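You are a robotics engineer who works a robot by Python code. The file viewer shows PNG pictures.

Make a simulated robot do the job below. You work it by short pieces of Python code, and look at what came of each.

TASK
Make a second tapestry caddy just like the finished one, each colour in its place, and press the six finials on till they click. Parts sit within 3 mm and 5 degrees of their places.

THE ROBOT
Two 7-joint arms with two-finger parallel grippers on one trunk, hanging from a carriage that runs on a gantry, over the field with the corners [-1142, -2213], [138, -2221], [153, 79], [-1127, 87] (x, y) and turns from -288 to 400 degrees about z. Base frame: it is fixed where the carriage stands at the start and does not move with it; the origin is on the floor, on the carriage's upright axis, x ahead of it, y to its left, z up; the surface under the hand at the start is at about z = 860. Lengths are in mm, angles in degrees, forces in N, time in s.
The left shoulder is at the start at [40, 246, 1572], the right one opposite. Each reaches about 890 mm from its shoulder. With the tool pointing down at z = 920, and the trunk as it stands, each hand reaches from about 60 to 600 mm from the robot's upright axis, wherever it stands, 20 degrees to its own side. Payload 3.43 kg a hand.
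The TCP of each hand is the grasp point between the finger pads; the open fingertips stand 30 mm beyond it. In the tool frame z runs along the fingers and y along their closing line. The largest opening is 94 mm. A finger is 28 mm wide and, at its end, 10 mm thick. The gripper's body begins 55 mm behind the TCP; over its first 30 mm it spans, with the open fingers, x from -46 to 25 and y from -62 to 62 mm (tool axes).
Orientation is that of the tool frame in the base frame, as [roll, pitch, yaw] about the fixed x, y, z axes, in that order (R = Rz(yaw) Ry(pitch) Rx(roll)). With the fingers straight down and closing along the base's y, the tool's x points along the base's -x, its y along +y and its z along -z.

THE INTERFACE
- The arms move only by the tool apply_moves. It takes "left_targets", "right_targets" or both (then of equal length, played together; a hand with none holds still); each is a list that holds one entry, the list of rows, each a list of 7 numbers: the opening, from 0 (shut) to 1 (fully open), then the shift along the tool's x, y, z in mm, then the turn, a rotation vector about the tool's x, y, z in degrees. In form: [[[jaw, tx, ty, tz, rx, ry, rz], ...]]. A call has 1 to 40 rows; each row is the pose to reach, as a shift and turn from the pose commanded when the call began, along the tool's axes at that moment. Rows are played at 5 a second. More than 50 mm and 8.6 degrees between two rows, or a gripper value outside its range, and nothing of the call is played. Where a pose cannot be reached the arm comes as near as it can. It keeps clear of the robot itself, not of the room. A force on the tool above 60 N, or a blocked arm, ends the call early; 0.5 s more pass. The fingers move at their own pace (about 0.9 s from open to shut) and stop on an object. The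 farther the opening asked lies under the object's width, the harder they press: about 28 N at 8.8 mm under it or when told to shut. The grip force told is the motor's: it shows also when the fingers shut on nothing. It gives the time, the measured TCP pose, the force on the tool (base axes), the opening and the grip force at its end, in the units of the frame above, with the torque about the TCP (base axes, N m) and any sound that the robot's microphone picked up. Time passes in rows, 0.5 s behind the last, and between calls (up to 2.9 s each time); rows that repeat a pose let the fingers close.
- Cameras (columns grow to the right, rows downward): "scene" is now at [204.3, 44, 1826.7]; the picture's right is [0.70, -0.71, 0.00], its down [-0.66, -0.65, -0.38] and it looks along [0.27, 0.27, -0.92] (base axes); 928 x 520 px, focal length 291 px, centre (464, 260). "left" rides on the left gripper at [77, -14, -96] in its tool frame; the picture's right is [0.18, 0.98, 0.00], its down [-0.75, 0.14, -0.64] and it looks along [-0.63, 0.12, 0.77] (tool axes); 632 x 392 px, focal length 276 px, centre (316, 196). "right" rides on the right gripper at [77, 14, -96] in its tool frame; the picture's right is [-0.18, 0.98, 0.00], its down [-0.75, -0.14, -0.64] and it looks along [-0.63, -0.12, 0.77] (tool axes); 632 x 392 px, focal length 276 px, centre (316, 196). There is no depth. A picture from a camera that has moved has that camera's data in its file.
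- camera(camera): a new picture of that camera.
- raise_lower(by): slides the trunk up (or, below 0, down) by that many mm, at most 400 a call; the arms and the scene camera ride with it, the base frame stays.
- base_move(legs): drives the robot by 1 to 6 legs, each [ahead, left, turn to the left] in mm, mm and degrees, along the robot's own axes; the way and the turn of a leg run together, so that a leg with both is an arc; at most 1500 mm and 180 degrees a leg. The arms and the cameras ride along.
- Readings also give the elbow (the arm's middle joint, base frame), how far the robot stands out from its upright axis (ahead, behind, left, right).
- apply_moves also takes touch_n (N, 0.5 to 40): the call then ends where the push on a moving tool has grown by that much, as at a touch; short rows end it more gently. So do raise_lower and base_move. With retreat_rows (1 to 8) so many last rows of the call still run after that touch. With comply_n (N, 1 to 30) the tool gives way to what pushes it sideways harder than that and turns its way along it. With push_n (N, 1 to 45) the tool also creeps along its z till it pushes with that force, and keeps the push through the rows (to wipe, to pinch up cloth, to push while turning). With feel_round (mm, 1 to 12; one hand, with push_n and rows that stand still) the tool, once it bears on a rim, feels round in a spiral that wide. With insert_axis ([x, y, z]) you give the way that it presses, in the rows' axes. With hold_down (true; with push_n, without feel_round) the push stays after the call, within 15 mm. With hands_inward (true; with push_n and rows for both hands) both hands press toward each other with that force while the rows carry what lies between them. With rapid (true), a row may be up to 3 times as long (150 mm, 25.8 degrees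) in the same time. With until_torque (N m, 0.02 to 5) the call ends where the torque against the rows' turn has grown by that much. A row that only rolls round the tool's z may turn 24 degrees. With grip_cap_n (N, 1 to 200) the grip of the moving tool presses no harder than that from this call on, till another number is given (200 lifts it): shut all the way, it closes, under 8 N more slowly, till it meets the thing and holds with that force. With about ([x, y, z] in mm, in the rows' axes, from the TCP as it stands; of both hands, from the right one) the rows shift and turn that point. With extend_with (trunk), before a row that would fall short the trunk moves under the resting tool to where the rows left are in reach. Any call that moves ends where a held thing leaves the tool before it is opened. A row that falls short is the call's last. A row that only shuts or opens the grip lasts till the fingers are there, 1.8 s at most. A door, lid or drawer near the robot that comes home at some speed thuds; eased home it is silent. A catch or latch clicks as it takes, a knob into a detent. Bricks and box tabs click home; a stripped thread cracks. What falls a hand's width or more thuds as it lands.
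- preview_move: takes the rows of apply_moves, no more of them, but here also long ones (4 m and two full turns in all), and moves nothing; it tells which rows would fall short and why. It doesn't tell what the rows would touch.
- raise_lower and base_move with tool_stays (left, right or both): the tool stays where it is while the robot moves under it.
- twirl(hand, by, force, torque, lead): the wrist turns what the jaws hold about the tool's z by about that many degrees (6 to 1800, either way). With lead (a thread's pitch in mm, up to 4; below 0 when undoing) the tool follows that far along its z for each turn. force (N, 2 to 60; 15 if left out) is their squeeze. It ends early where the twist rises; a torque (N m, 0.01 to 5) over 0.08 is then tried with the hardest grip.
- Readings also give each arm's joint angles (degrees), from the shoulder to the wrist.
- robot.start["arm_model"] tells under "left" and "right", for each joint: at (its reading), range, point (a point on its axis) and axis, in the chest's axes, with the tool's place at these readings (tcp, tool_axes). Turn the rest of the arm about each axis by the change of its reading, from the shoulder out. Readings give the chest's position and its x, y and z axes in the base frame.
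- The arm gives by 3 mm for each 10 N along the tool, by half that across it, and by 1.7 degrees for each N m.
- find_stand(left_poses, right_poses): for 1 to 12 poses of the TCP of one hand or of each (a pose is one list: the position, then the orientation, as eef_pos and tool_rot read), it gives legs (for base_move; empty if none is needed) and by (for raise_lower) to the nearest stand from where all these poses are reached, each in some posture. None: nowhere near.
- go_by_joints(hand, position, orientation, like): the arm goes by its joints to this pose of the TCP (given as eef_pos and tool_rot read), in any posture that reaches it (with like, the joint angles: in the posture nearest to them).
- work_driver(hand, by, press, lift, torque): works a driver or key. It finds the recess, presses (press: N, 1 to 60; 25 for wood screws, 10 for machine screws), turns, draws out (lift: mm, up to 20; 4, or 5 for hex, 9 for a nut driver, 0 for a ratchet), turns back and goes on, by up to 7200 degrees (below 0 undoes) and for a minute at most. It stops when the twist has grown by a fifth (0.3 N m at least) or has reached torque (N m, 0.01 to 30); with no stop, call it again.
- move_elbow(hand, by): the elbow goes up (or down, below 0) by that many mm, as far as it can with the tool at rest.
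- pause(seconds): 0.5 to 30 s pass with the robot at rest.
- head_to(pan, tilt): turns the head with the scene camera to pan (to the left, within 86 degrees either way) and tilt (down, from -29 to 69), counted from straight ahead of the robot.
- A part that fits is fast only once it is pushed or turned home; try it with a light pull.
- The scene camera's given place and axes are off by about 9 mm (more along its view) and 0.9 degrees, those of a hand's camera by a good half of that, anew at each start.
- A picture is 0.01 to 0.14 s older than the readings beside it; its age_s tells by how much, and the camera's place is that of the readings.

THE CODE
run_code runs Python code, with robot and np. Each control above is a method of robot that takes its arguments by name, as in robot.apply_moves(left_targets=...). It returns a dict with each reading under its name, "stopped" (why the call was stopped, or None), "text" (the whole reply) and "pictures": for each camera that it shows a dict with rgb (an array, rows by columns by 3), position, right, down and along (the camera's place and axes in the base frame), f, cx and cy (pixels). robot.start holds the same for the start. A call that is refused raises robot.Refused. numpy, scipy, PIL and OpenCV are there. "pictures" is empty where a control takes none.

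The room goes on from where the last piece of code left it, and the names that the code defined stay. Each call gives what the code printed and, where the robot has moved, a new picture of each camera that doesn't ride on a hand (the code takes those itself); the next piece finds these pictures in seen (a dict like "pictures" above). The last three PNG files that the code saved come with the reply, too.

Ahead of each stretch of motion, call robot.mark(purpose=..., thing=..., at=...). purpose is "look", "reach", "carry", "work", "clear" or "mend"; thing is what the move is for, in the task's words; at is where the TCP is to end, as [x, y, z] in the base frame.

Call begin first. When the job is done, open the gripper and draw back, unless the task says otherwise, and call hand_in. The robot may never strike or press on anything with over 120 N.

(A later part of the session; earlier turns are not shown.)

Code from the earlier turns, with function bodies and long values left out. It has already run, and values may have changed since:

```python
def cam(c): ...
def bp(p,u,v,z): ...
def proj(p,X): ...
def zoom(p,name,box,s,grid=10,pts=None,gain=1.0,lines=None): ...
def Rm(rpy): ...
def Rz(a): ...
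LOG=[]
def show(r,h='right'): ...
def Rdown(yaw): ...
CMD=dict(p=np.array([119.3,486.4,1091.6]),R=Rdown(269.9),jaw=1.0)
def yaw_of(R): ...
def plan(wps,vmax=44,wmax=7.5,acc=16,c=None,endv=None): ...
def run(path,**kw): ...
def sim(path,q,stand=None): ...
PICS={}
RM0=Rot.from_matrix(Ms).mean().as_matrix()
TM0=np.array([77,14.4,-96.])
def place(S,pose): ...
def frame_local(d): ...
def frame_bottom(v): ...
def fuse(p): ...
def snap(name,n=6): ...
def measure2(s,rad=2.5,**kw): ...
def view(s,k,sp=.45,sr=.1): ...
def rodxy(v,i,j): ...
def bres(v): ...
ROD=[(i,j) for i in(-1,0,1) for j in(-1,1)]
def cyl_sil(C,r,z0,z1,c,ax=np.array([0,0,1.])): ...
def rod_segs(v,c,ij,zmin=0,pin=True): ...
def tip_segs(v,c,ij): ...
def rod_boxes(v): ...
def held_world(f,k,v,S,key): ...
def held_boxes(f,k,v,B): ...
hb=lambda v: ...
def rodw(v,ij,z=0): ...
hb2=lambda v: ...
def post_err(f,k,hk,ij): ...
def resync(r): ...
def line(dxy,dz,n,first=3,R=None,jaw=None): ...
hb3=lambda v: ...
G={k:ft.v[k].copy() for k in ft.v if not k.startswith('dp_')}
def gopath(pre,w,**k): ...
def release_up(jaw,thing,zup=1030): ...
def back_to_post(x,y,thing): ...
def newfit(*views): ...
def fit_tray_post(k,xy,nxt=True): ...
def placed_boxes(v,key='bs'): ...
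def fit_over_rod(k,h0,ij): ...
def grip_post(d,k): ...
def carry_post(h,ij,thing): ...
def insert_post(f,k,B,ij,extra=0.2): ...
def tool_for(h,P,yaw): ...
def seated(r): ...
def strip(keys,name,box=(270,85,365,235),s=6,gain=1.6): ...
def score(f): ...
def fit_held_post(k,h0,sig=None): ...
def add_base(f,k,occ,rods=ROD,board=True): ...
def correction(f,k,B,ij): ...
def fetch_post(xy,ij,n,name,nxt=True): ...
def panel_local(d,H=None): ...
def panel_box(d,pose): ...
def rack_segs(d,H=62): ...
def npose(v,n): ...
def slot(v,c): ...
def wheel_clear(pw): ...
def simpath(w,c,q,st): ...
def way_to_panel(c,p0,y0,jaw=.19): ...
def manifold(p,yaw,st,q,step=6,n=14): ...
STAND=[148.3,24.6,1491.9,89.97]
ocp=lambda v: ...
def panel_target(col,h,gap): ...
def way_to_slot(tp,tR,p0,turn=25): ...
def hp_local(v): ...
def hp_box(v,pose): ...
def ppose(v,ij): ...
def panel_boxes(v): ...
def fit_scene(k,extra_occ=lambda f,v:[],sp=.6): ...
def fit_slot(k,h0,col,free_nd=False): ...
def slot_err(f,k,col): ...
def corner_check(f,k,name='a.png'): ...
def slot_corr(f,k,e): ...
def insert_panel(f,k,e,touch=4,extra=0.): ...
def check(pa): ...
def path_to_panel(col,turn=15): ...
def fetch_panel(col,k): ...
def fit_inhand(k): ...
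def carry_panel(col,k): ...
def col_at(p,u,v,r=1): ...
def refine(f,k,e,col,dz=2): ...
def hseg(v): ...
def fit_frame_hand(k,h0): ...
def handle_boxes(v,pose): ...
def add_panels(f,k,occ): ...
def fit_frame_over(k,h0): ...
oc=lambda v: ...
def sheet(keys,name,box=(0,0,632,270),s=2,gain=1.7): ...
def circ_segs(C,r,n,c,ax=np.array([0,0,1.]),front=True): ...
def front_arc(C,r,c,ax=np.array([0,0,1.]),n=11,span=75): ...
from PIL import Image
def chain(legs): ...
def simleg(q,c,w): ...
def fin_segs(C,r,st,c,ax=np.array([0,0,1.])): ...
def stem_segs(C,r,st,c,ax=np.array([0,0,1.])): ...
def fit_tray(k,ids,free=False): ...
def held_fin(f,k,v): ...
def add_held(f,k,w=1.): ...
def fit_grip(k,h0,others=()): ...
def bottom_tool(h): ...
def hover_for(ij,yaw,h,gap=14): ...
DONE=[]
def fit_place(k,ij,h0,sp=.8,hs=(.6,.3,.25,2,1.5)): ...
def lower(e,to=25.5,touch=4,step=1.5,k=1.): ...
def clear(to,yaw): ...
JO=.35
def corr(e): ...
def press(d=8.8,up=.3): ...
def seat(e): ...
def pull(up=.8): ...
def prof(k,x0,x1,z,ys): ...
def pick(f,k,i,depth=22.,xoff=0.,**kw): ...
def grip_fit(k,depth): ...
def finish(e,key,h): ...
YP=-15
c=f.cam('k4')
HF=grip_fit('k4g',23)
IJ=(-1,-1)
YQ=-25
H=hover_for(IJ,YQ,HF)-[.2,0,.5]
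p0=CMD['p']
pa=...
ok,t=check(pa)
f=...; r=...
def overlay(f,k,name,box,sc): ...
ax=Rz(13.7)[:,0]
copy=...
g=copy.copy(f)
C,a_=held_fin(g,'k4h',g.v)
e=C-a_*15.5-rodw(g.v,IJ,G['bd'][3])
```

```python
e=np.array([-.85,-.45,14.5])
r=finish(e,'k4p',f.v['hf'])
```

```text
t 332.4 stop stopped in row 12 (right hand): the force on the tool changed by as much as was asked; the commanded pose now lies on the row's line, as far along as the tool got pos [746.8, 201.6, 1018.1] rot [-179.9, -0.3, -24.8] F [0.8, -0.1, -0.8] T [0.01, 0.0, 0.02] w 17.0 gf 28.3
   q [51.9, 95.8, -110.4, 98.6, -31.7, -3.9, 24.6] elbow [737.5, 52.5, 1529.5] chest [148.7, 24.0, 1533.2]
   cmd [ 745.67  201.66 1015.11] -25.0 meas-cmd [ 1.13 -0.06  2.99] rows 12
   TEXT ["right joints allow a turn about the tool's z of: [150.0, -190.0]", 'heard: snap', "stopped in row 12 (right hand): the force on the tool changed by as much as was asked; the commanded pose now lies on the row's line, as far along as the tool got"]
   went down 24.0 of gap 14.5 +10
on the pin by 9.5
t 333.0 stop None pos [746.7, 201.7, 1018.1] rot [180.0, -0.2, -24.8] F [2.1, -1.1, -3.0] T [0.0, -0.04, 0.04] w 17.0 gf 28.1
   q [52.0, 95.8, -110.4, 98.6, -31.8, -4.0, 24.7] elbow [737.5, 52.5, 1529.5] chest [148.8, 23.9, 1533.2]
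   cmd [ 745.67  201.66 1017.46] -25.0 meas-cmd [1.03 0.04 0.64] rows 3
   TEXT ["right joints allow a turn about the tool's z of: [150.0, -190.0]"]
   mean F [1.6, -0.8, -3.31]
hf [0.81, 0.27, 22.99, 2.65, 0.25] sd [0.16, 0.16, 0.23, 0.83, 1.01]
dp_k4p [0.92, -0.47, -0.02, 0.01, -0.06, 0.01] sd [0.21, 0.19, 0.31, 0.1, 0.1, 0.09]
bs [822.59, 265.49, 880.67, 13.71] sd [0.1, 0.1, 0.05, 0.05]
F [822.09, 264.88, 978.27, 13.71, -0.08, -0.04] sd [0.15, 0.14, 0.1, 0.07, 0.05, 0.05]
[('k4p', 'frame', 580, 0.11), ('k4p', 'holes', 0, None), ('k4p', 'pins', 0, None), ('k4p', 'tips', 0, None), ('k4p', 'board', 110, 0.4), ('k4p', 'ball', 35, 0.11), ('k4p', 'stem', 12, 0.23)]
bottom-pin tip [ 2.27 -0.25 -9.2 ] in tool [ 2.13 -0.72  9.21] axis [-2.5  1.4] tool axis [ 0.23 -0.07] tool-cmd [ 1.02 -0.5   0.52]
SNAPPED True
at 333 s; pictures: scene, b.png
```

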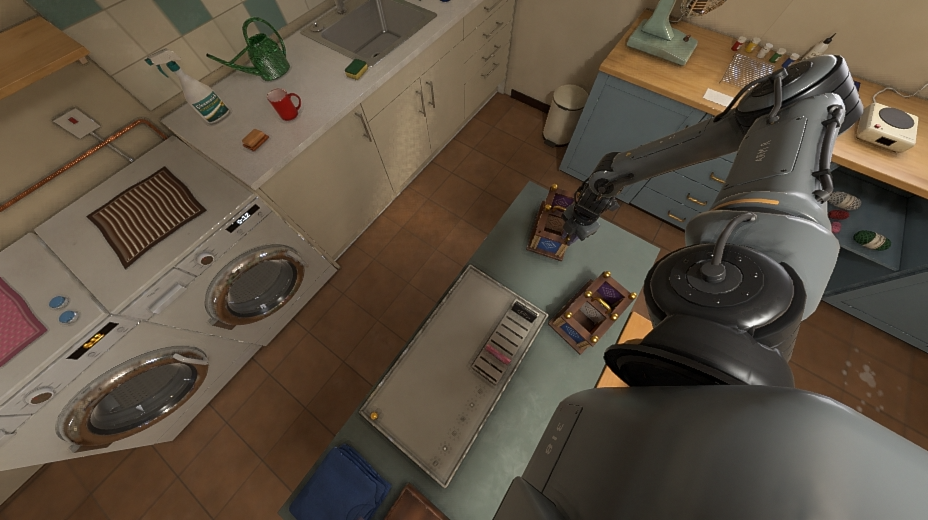

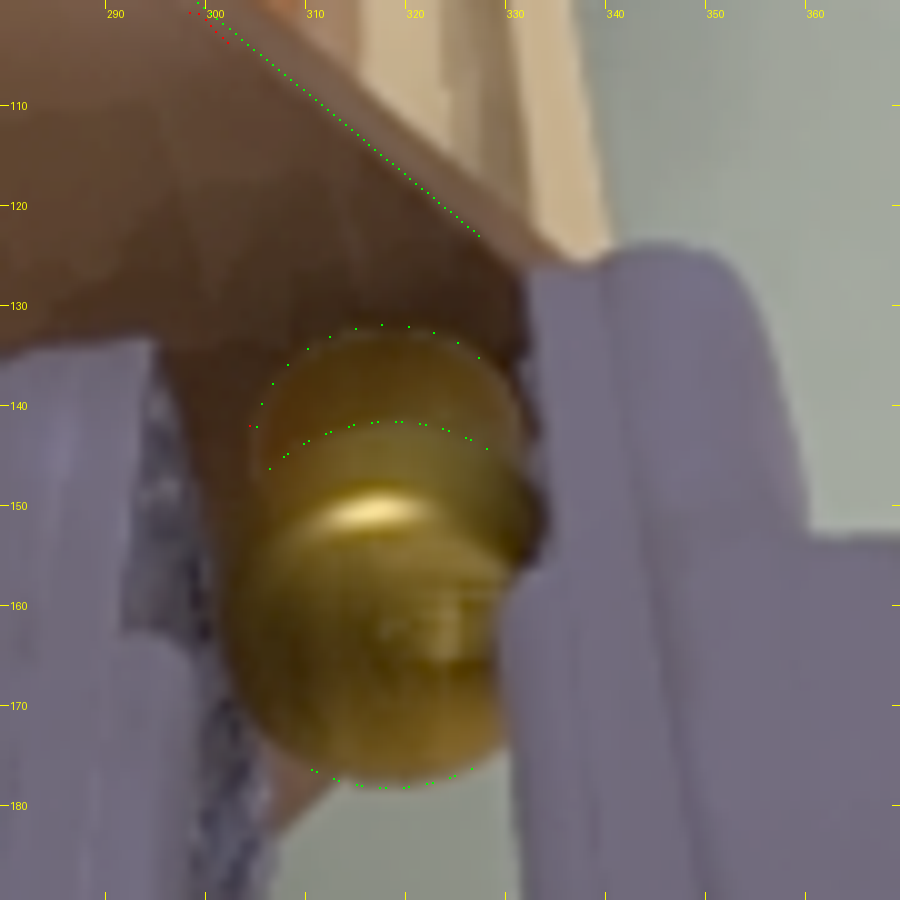

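```python
DONE.append(IJ);CMD['p'][2]=1018.3
r=clear([734,204,1054],-24)
F_=G['f5'];print(F_)
for YP in (0,-12):
    pa=plan([([660,235,1053],-22,JO),([520,300,1044],-18,JO),([280,360,1005],YP*.5-7,JO),([70,390,962],YP,JO),([F_[0]+3,F_[1],944],YP,JO),([*F_,928],YP,JO),([*F_,903],YP,JO)])
    ok,t=check(pa);print(YP,ok,t[:400]);o=sim(pa,LOG[-1]['right_joint angles']);print([x[0].round(0).tolist() for x in o[-4:]],[round(x[1],1) for x in o[-4:]])
```

```text
t 335.0 stop None pos [734.6, 204.6, 1054.1] rot [179.8, -0.1, -24.0] F [-1.2, -0.3, -0.1] T [0.01, 0.01, 0.01] w 32.9 gf 0.0
   q [53.3, 100.9, -105.7, 105.1, -38.3, -5.4, 24.4] elbow [731.0, 34.1, 1547.3] chest [148.7, 24.1, 1533.2]
   cmd [ 734.  204. 1054.] -24.0 meas-cmd [0.6 0.6 0.1] rows 5
   TEXT ["right joints allow a turn about the tool's z of: [150.0, -200.0]"]
[  0.76 394.33]
   plan rows 22 wheel 464 qmin [  39.  -23. -106.   24.  -69.  -46.   21.] qmax [ 59. 101. -74. 119. -38.  -6.  74.] [20, 21, 22]
0 False right hand would fall short: row 20, 21, 22 (row 20: the arm would meet the robot's body; short by 6.0 mm and 0.0 degrees; the last pose is in reach with the trunk moved by -50.0 mm; with extend_with the robot looks for a place from which the rows are in reach)
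[[54.0, -14.0, -102.0, 49.0, -65.0, -24.0, 62.0], [50.0, -23.0, -100.0, 32.0, -61.0, -25.0, 52.0], [41.0, -23.0, -80.0, 25.0, -53.0, -41.0, 29.0], [39.0, -23.0, -74.0, 24.0, -48.0, -46.0, 21.0]] [np.float64(0.0), np.float64(0.1), np.float64(0.1), np.float64(0.1)]
   plan rows 22 wheel 464 qmin [  39.  -23. -106.   24.  -70.  -46.   25.] qmax [ 58. 101. -74. 119. -38.  -6.  81.] [20, 21, 22]
-12 False right hand would fall short: row 20, 21, 22 (row 20: the arm would meet the robot's body; short by 6.0 mm and 0.0 degrees; the last pose is in reach with the trunk moved by -50.0 mm; with extend_with the robot looks for a place from which the rows are in reach)
[[53.0, -14.0, -101.0, 49.0, -65.0, -26.0, 73.0], [50.0, -23.0, -100.0, 32.0, -61.0, -24.0, 64.0], [41.0, -23.0, -80.0, 25.0, -53.0, -41.0, 41.0], [39.0, -23.0, -74.0, 24.0, -48.0, -46.0, 33.0]] [np.float64(0.0), np.float64(0.2), np.float64(0.1), np.float64(0.1)]
at 335 s; pictures: scene
```

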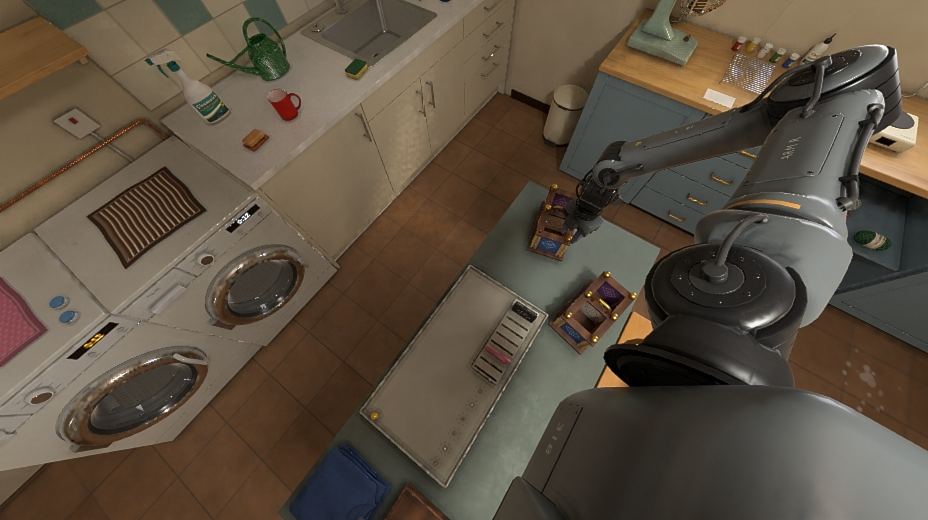

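```python
l=cam('left');Image.fromarray(l['rgb']).resize((1264,784),Image.LANCZOS).save('a.png');print(l['position'],l['along'])
s0=robot.start['pictures']['scene'];Image.fromarray(s0['rgb']).resize((1392,780),Image.LANCZOS).save('b.png')
print(robot.find_stand(right_poses=[[F_[0],F_[1],903,180,0,0],[724.5,287.9,1015,180,0,-60],[724.5,287.9,1060,180,0,-60]])['text'])
for dx in (50,70,90):
    st=[STAND[0]-dx,*STAND[1:]];c=dict(p=CMD['p']-[dx,0,0],R=CMD['R'],jaw=JO)
    pa=plan([([500,280,1044],-18,JO),([280,360,1005],-8,JO),([70,390,962],0,JO),([F_[0]+3,F_[1],944],0,JO),([*F_,928],0,JO),([*F_,903],0,JO)],c=c)
    o=sim(pa,LOG[-1]['right_joint angles'],stand=st);print(dx,[x[0].round(0).tolist() for x in o[-2:]])
```

```text
[-157.8  173.4 1174.7] [-0.12  0.63 -0.77]
legs: []
by: -200.0
50 [[51.0, -14.0, -104.0, 44.0, -59.0, -23.0, 56.0], [50.0, -15.0, -105.0, 41.0, -57.0, -22.0, 54.0]]
70 [[51.0, -9.0, -104.0, 49.0, -59.0, -25.0, 57.0], [50.0, -10.0, -104.0, 47.0, -58.0, -24.0, 55.0]]
90 [[51.0, -5.0, -103.0, 54.0, -59.0, -26.0, 57.0], [50.0, -6.0, -104.0, 52.0, -58.0, -25.0, 56.0]]
at 335 s; pictures: scene, a.png, b.png
```

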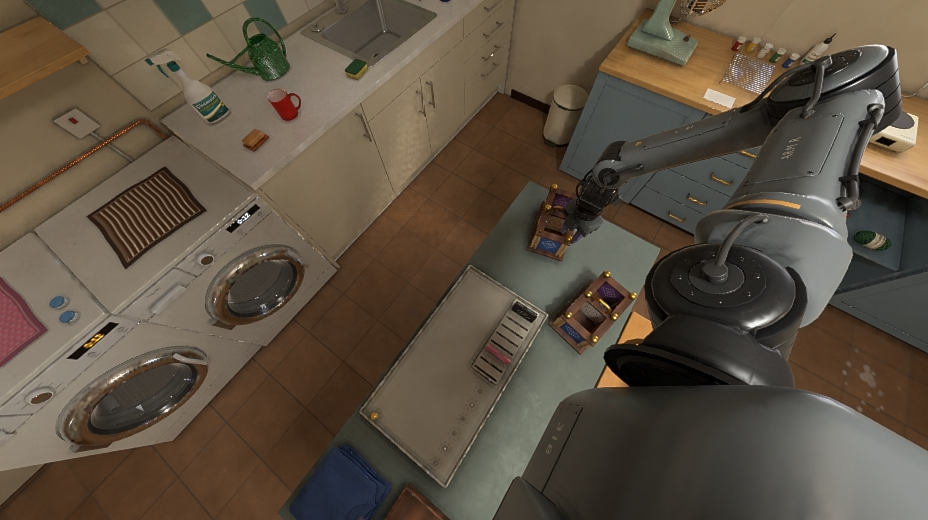

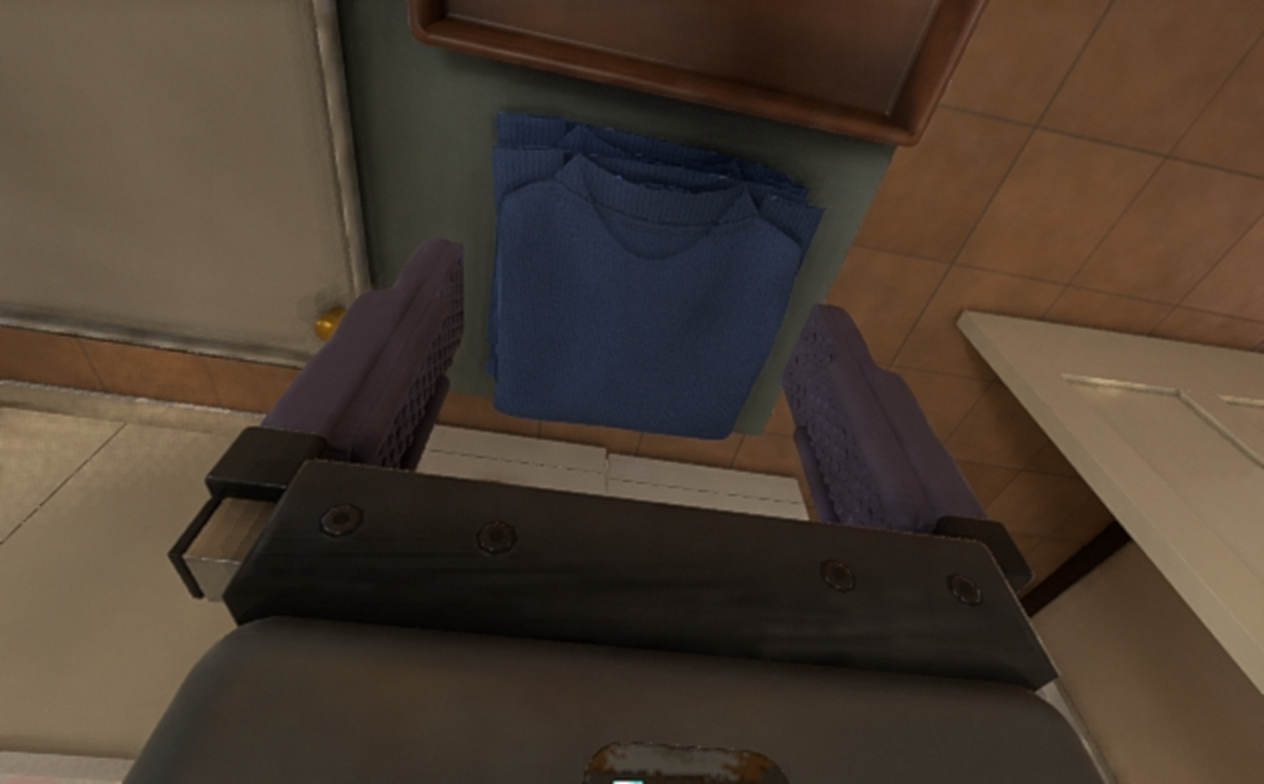

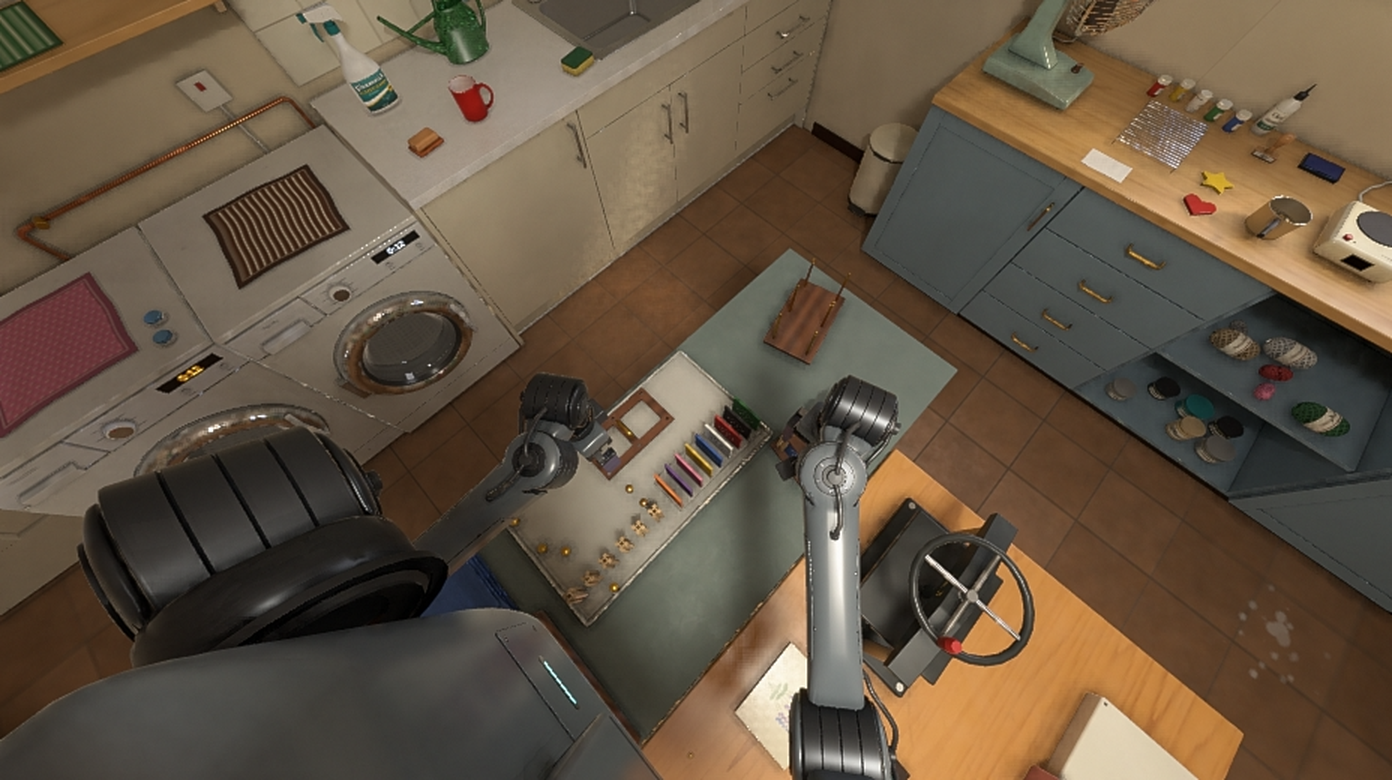

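```python
robot.mark(purpose='reach',thing='finial',at=[*F_,906])
m0=np.array(LOG[-1]['right_eef_pos']);s_0=np.array(LOG[-1]['robot x, y, heading'])
r=robot.base_move(legs=[[0,70,0]]);show(r);s_1=np.array(r['robot x, y, heading']);print(s_0,s_1,r['chest axes'])
snap('k5b',3);p=PICS['k5b']
# new commanded pose: mean of the three readings of it
Rc=np.c_[p['right'],p['down'],p['along']]@RM0.T
dh=s_1[2]-s_0[2]
est=np.r_[s_1[:2],0]+Rz(dh)@(CMD['p']-np.r_[s_0[:2],0])
print('by base',est,'tcp',p['tcp'],'cam',p['position']-Rm(p['rot'])@TM0,'yaw',yaw_of(CMD['R'])+dh,p['rot'],yaw_of(Rc))
```

```text
t 336.3 stop None pos [663.9, 203.3, 1055.1] rot [-179.9, -0.3, -24.0] F [0.7, -0.3, -0.8] T [-0.01, 0.02, 0.01] w 32.9 gf 0.0
   q [53.2, 101.0, -105.9, 105.4, -37.7, -5.8, 24.4] elbow [666.1, 29.3, 1550.7] chest [79.9, 24.4, 1533.7]
[147.5  23.8  90. ] [78.8 24.6 89.9] [[0.0006, 1.0, 0.0], [-1.0, 0.0006, 0.0003], [0.0003, 0.0, 1.0]]
by base [ 665.61  203.78 1054.  ] tcp [ 663.9  203.3 1055.1] cam [ 664.04  203.72 1054.62] yaw -24.099999999999998 [-179.9   -0.3  -24. ] -23.771315803332083
at 336 s; pictures: scene
```

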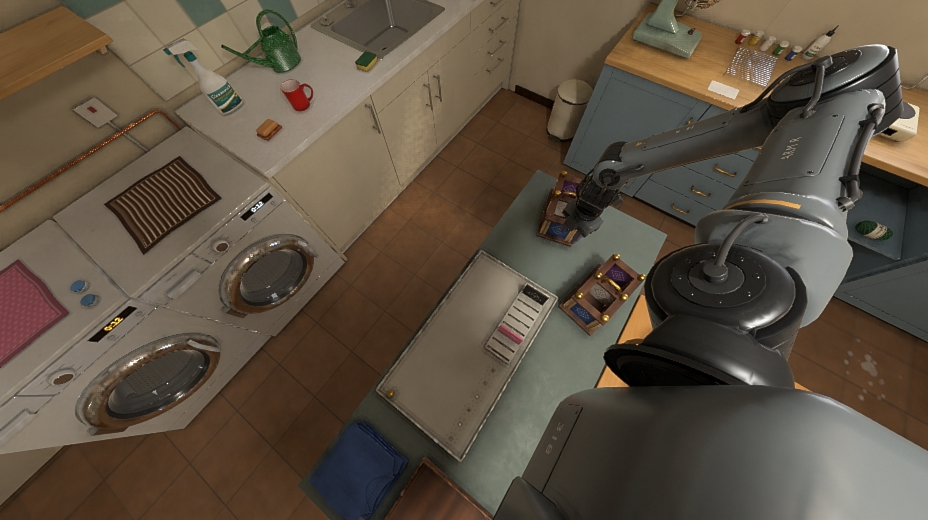

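```python
CMD.update(p=np.array([664.5,203.7,1054.2]),R=Rdown(-24.03));STAND[:]=[79.3,24.6,1533,89.95]
YP=-5
pa=plan([([500,280,1044],-19,JO),([280,360,1005],-11,JO),([70,390,966],YP,JO),([F_[0]+3,F_[1],946],YP,JO),([*F_,928],YP,JO)])
ok,t=check(pa)
if ok:
    r=run(pa);snap('k5');f=fit_tray('k5',[5]);f.draw('k5','a.png',(0,0,632,392),2,gain=1.3);f.draw('k5','b.png',(280,100,370,190),8)
else: print(t)
```

```text
plan rows 20 wheel 460 qmin [  52.   -8. -106.   53.  -67.  -31.   25.] qmax [  58.  101. -100.  118.  -38.   -6.   72.] []
t 340.7 stop None pos [0.8, 391.6, 926.8] rot [-179.9, -0.1, -4.7] F [0.4, 0.3, -0.1] T [0.01, -0.02, 0.01] w 32.9 gf 0.0
   q [51.5, -8.3, -102.0, 52.7, -61.1, -26.6, 62.9] elbow [243.6, 317.4, 1321.7] chest [79.8, 24.4, 1534.1]
   cmd [  0.76 394.33 928.  ] -5.0 meas-cmd [ 0.04 -2.73 -1.2 ] rows 20
   TEXT ["right joints allow a turn about the tool's z of: [200.0, -270.0]"]
f5 [1.49, 395.43] sd [0.34, 0.32]
dp_k5 [-0.01, -0.01, -0.14, 0.0, 0.0, 0.0] sd [0.3, 0.3, 0.28, 0.08, 0.08, 0.08]
[('k5', 'f5', 64, 0.23), ('k5', 'f5s', 15, 0.33)]
5 in tool [ 0.88 -2.54 44.24]
tool [  0.34 392.95 926.68] cmd [  0.76 394.33 928.  ] axis [ 0.  0. -1.]
at 341 s; pictures: scene, a.png, b.png
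```

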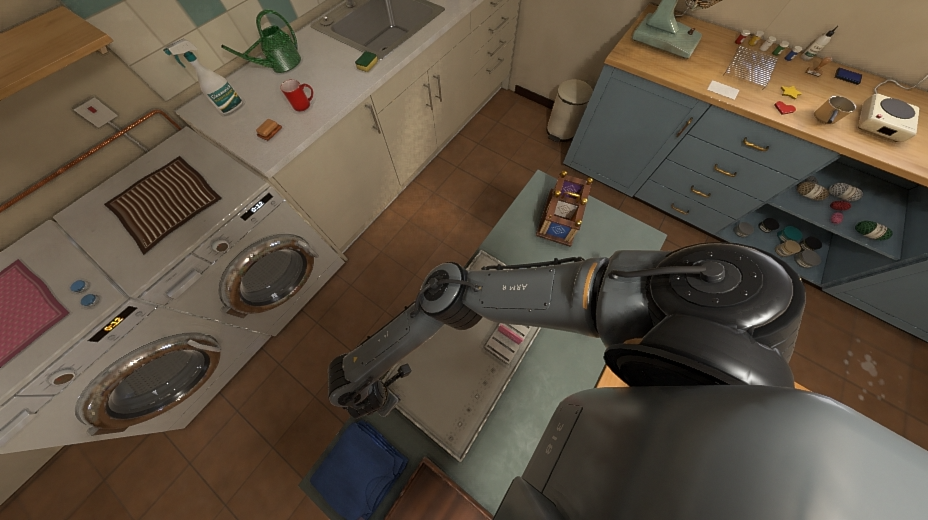

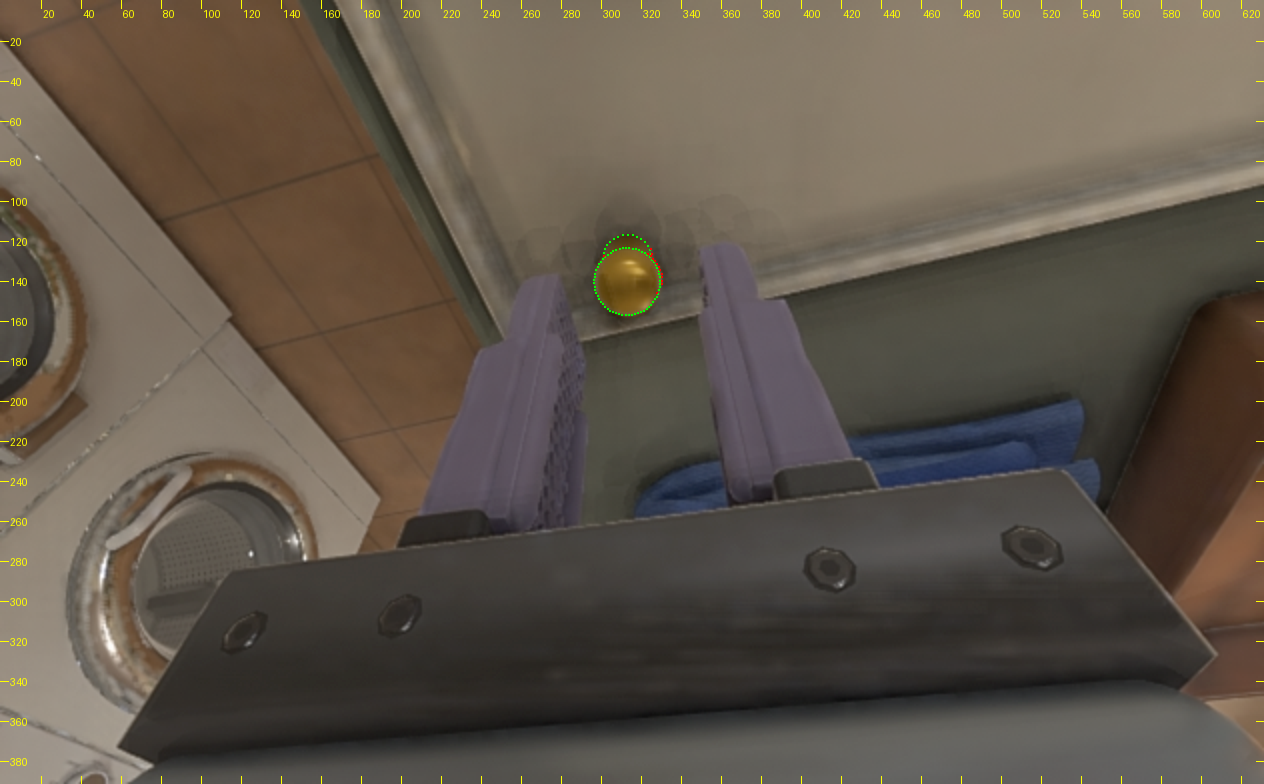

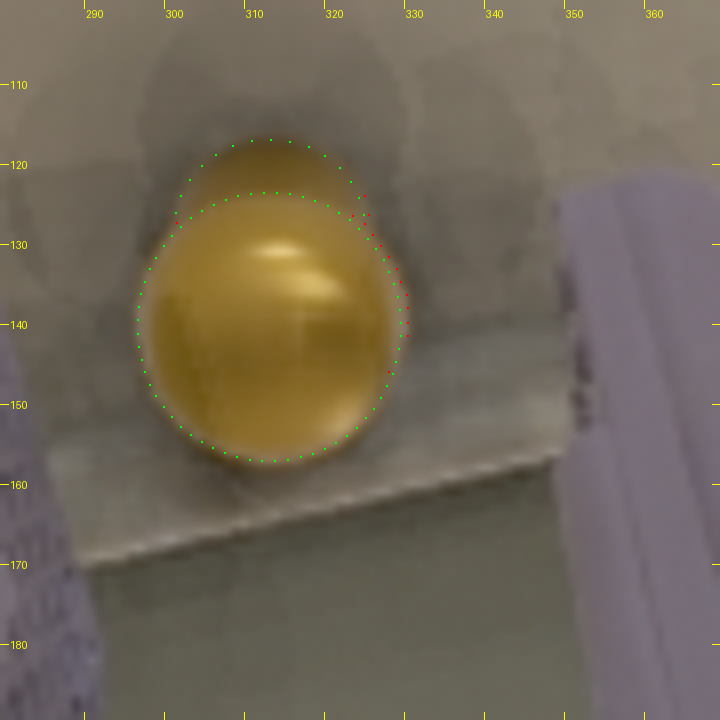

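```python
r=pick(f,'k5',5,depth=23.2,touch_n=6)
assert not r['stopped']
snap('k5g');HF=grip_fit('k5g',23.2)
assert 15.5<r['right_grip_width']<18 and abs(HF[3]-1.5)<5 and abs(HF[4])<5
IJ=(-1,1);YQ=-55
H=hover_for(IJ,YQ,HF)-[0,-.5,0];print(H)
robot.mark(purpose='carry',thing='finial',at=[H[0],H[1],1018])
p0=CMD['p']
pa=plan([(p0+[1,0,30],YP,0),([70,392,980],-7,0),([290,368,1026],-23,0),([520,325,1052],-41,0),([670,294,1060],-53,0),(H+[-6,1,13],YQ,0),(H,YQ,0)])
ok,t=check(pa)
if ok:
    r=run(pa);snap('k5h');f,e=fit_place('k5h',IJ,HF,sp=1.2);f.draw('k5h','a.png',(0,0,632,392),2,gain=1.3);overlay(f,'k5h','c.png',(280,100,370,190),10)
else: print(t)
```

```text
t 342.9 stop None pos [2.7, 394.6, 904.0] rot [-179.9, -0.1, -4.7] F [0.1, 0.2, -0.2] T [-0.05, 0.0, 0.0] w 16.9 gf 27.8
   q [49.6, -10.3, -103.3, 46.5, -57.8, -24.9, 59.0] elbow [234.1, 310.5, 1314.1] chest [79.8, 24.4, 1534.1]
   cmd [  1.71 396.25 906.44] -5.0 meas-cmd [ 0.99 -1.65 -2.44] rows 7
   TEXT ["right joints allow a turn about the tool's z of: [190.0, -260.0]"]
hf [-0.0, -0.08, 23.08, 1.14, -0.12] sd [0.23, 0.19, 0.36, 0.93, 1.13]
dp_k5g [-0.0, 0.0, 0.0, -0.0, 0.0, -0.0] sd [0.3, 0.3, 0.3, 0.08, 0.08, 0.08]
[('k5g', 'ball', 34, 0.17), ('k5g', 'stem', 11, 0.17)]
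[ 724.2   288.56 1041.29]
   plan rows 21 wheel 471 qmin [  50.   -9. -102.   49.  -72.  -32.   52.] qmax [ 56.  91. -92. 113. -45.   4.  81.] []
t 347.5 stop None pos [724.3, 288.1, 1042.4] rot [-179.5, -0.1, -55.1] F [0.6, -0.8, 1.5] T [0.04, 0.03, -0.01] w 16.9 gf 27.9
   q [45.0, 89.1, -90.0, 84.4, -44.9, 2.8, 51.7] elbow [662.3, 92.0, 1506.9] chest [78.9, 23.8, 1533.9]
   cmd [ 724.2   288.56 1041.29] -55.0 meas-cmd [ 0.1  -0.46  1.11] rows 21
   TEXT ["right joints allow a turn about the tool's z of: [120.0, -220.0]"]
hf [0.21, -0.04, 23.17, 1.08, -0.23] sd [0.18, 0.16, 0.23, 0.81, 0.95]
dp_k5h [-1.03, -0.36, 0.25, 0.0, -0.02, -0.03] sd [0.2, 0.26, 0.25, 0.11, 0.11, 0.08]
bs [822.58, 265.49, 880.67, 13.72] sd [0.1, 0.1, 0.05, 0.05]
F [822.16, 264.87, 978.27, 13.74, -0.08, -0.05] sd [0.15, 0.15, 0.1, 0.07, 0.05, 0.05]
[('k5h', 'frame', 557, 0.13), ('k5h', 'holes', 16, 0.66), ('k5h', 'pins', 1, 0.38), ('k5h', 'tips', 0, None), ('k5h', 'board', 0, None), ('k5h', 'ball', 34, 0.28), ('k5h', 'stem', 12, 0.17)]
bottom-pin tip [-1.02  0.06 14.96] in tool [ -0.61   0.7  -14.96] axis [-1.2  0.6] tool axis [0.38 0.16] tool-cmd [-1.39 -0.39  1.05]
at 348 s; pictures: scene, b.png, a.png, c.png
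```

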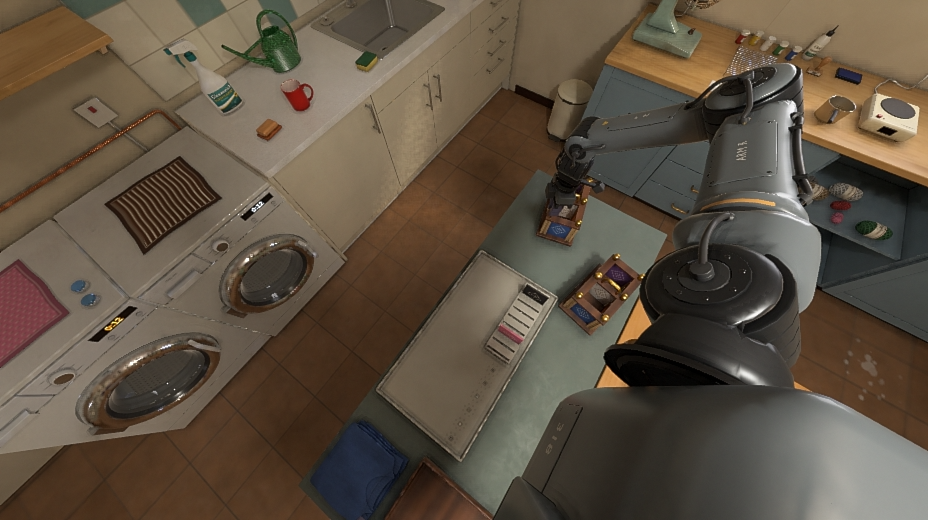

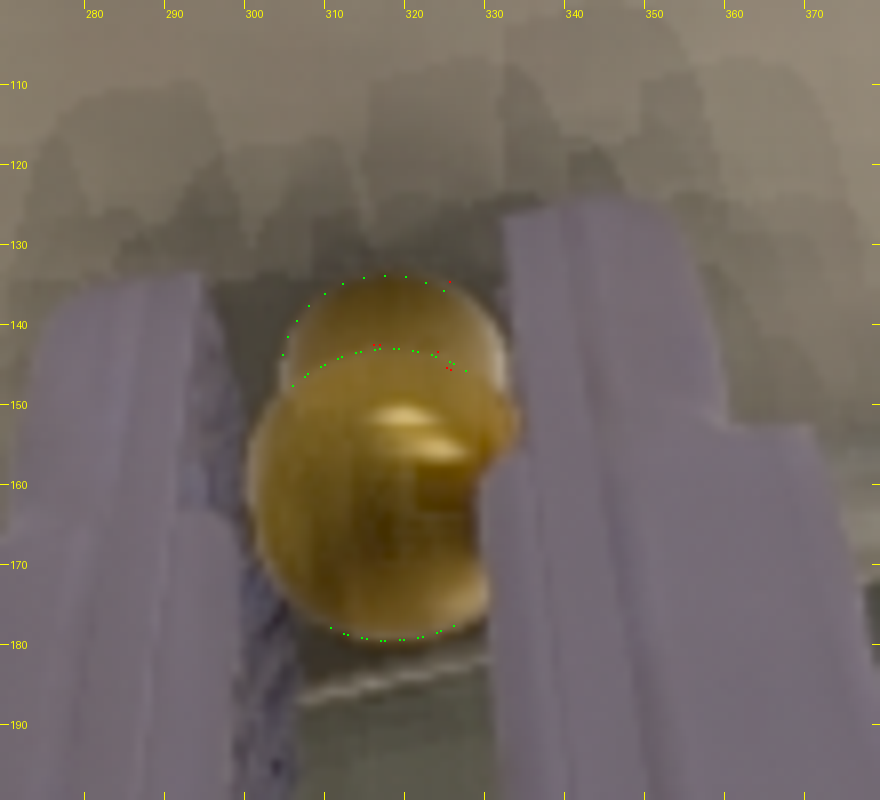

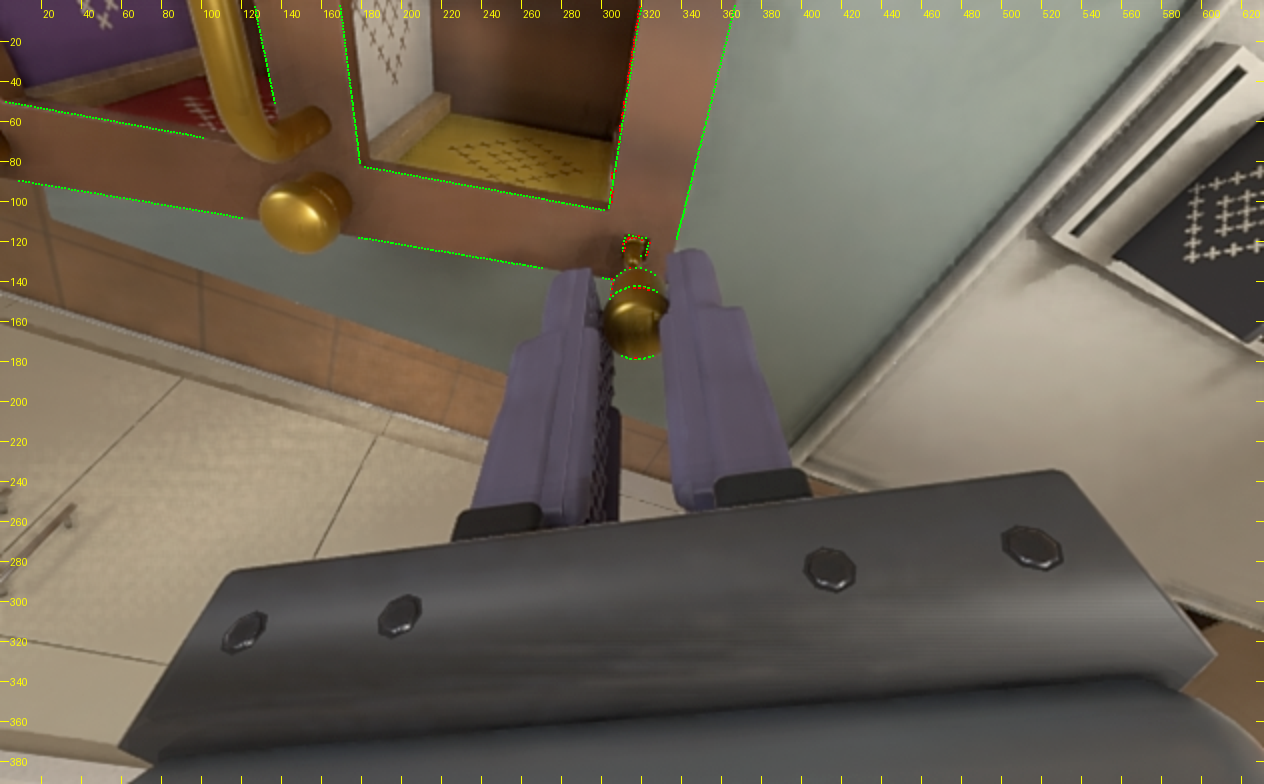

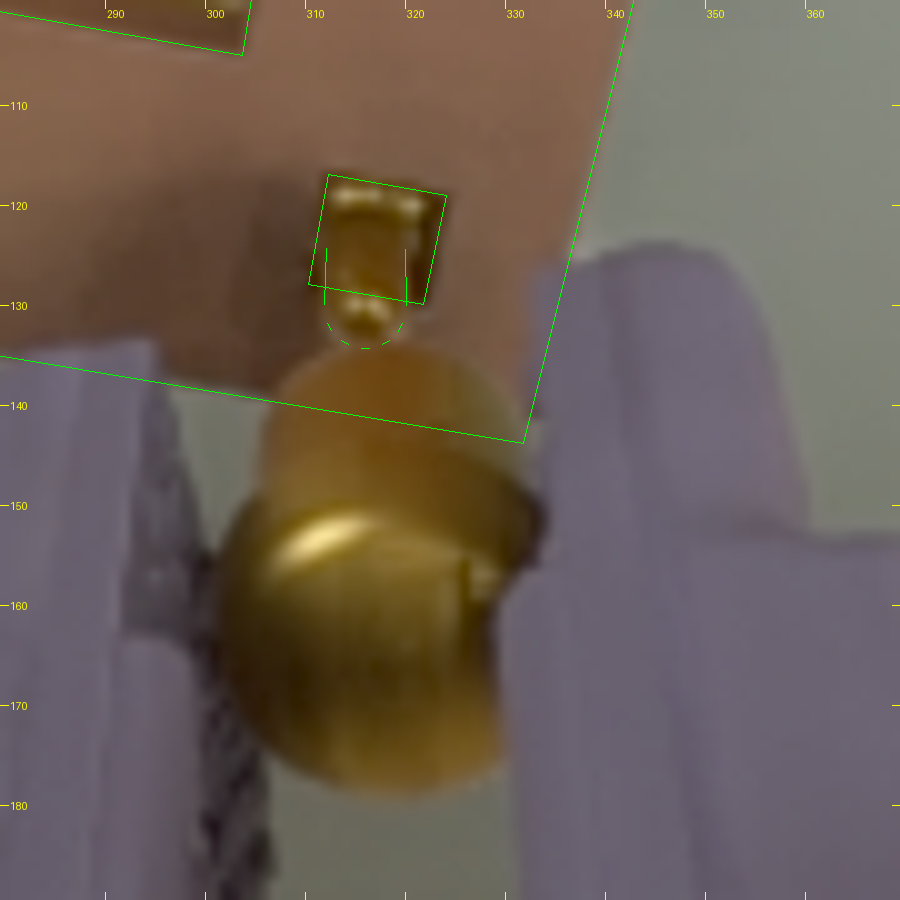

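```python
r=finish(e*[.9,.9,1],'k5p',f.v['hf'])
```

```text
t 350.6 stop stopped in row 12 (right hand): the force on the tool changed by as much as was asked; the commanded pose now lies on the row's line, as far along as the tool got pos [724.9, 288.7, 1017.0] rot [-179.5, -0.1, -55.1] F [0.3, 0.8, -1.6] T [0.0, 0.01, 0.03] w 16.9 gf 28.3
   q [42.9, 85.8, -91.1, 80.5, -41.8, 3.5, 51.5] elbow [660.0, 101.5, 1493.5] chest [78.8, 23.8, 1533.9]
   cmd [ 725.41  288.35 1015.33] -55.0 meas-cmd [-0.51  0.35  1.67] rows 12
   TEXT ["right joints allow a turn about the tool's z of: [120.0, -220.0]", 'heard: snap', "stopped in row 12 (right hand): the force on the tool changed by as much as was asked; the commanded pose now lies on the row's line, as far along as the tool got"]
   went down 25.4 of gap 15.0 +10
on the pin by 10.4
t 351.3 stop None pos [724.9, 288.8, 1017.0] rot [-179.6, -0.1, -55.1] F [-0.3, -2.3, -1.9] T [0.02, -0.01, 0.02] w 16.9 gf 28.4
   q [43.0, 85.7, -91.0, 80.4, -41.9, 3.6, 51.4] elbow [660.0, 101.5, 1493.5] chest [78.6, 23.7, 1533.9]
   cmd [ 725.41  288.35 1016.43] -55.0 meas-cmd [-0.51  0.45  0.57] rows 3
   TEXT ["right joints allow a turn about the tool's z of: [120.0, -220.0]"]
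   mean F [-0.89, -0.86, -2.05]
hf [0.09, 0.12, 23.22, 2.03, -0.36] sd [0.17, 0.16, 0.23, 0.95, 0.94]
dp_k5p [-0.89, -0.23, 0.29, -0.0, 0.01, -0.03] sd [0.18, 0.24, 0.21, 0.11, 0.11, 0.08]
bs [822.59, 265.49, 880.67, 13.71] sd [0.1, 0.1, 0.05, 0.05]
F [822.16, 264.87, 978.27, 13.74, -0.08, -0.05] sd [0.15, 0.15, 0.1, 0.07, 0.05, 0.05]
[('k5p', 'frame', 568, 0.13), ('k5p', 'holes', 0, None), ('k5p', 'pins', 0, None), ('k5p', 'tips', 0, None), ('k5p', 'board', 0, None), ('k5p', 'ball', 36, 0.15), ('k5p', 'stem', 12, 0.11)]
bottom-pin tip [  0.42   0.03 -10.42] in tool [ 0.2  -0.31 10.42] axis [-1.7  1.4] tool axis [0.28 0.11] tool-cmd [-1.06  0.02  0.57]
SNAPPED True
at 351 s; pictures: scene, b.png
```

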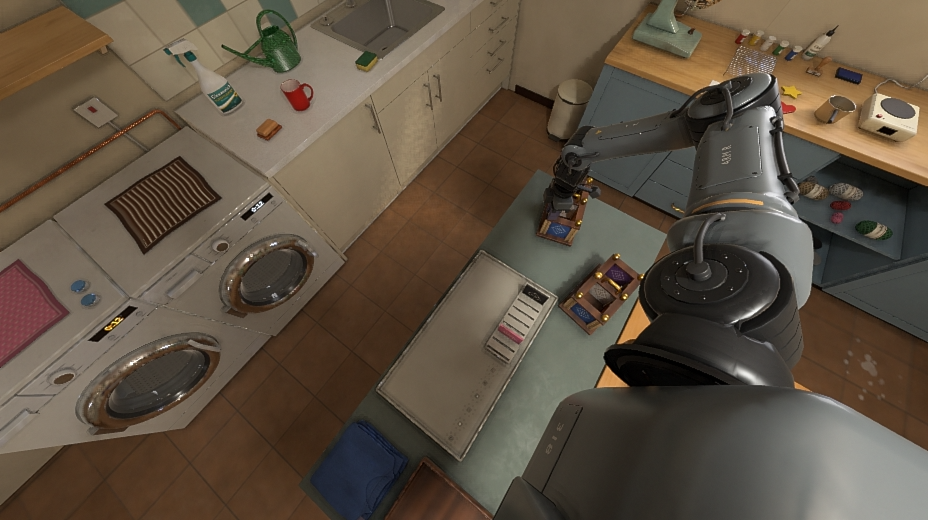

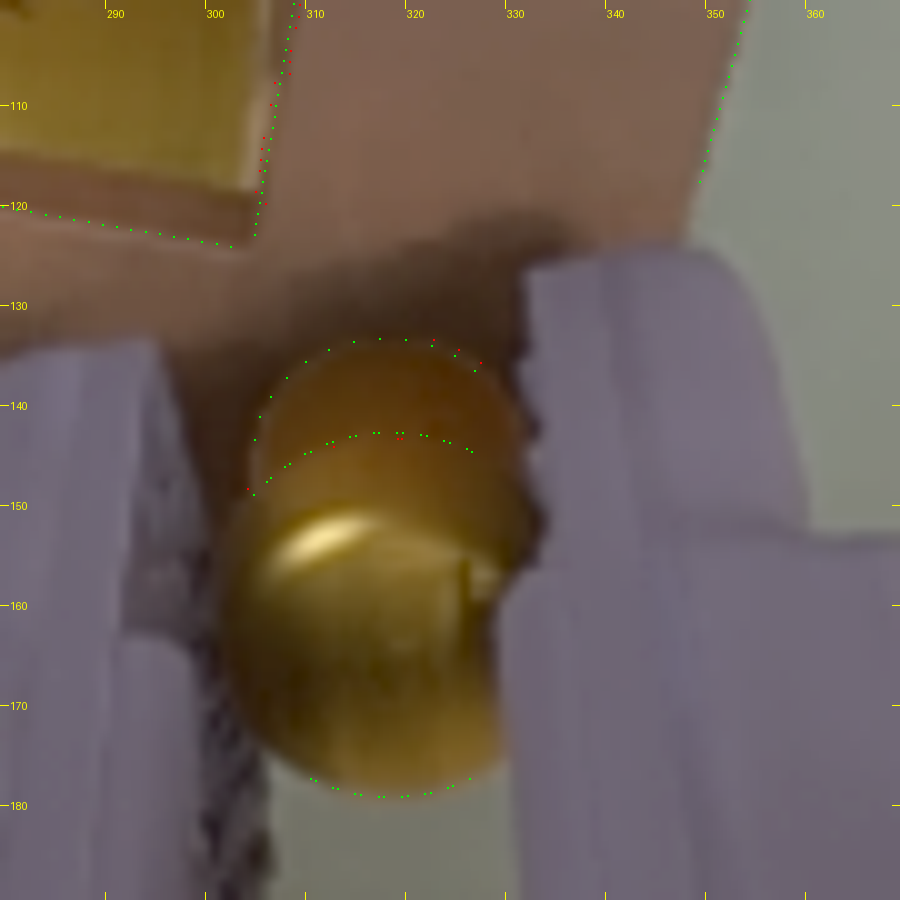

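```python
DONE.append(IJ);CMD['p'][2]=1017.3
to=[705,215,1145]
robot.mark(purpose='clear',thing='tapestry caddy',at=to)
p=CMD['p'].copy()
pa=[(p,CMD['R'],JO)]+plan([(p+[0,0,26],CMD['R'],JO),(p+[-3,-10,70],-57,.6),(to,-65,1.)],c=dict(p=p,R=CMD['R'],jaw=JO))
ok,t=check(pa);assert ok,t
r=run(pa)
snap('end');zoom(PICS['end'],'a.png',(0,0,632,392),2,grid=0,gain=1.3)
ims=[cam('scene')['rgb'].astype(float) for _ in range(6)]
zoom(dict(rgb=np.mean(ims,0)),'b.png',(490,150,680,350),6,grid=0,gain=1.4)
```

```text
plan rows 8 wheel 468 qmin [ 43.  86. -91.  80. -51.   3.  51.] qmax [ 49. 110. -86. 107. -42.   4.  63.] []
t 354.0 stop None pos [705.1, 214.8, 1146.4] rot [-179.6, -0.3, -64.8] F [-0.4, 0.1, -0.4] T [0.02, 0.0, 0.01] w 91.6 gf 0.1
   q [46.5, 110.3, -86.7, 107.3, -49.7, 2.4, 63.3] elbow [654.4, -0.3, 1596.3] chest [78.9, 23.8, 1533.9]
   cmd [ 705.  215. 1145.] -65.0 meas-cmd [ 0.1 -0.2  1.4] rows 8
   TEXT ["right joints allow a turn about the tool's z of: [110.0, -240.0]"]
at 354 s; pictures: scene, a.png, b.png
```

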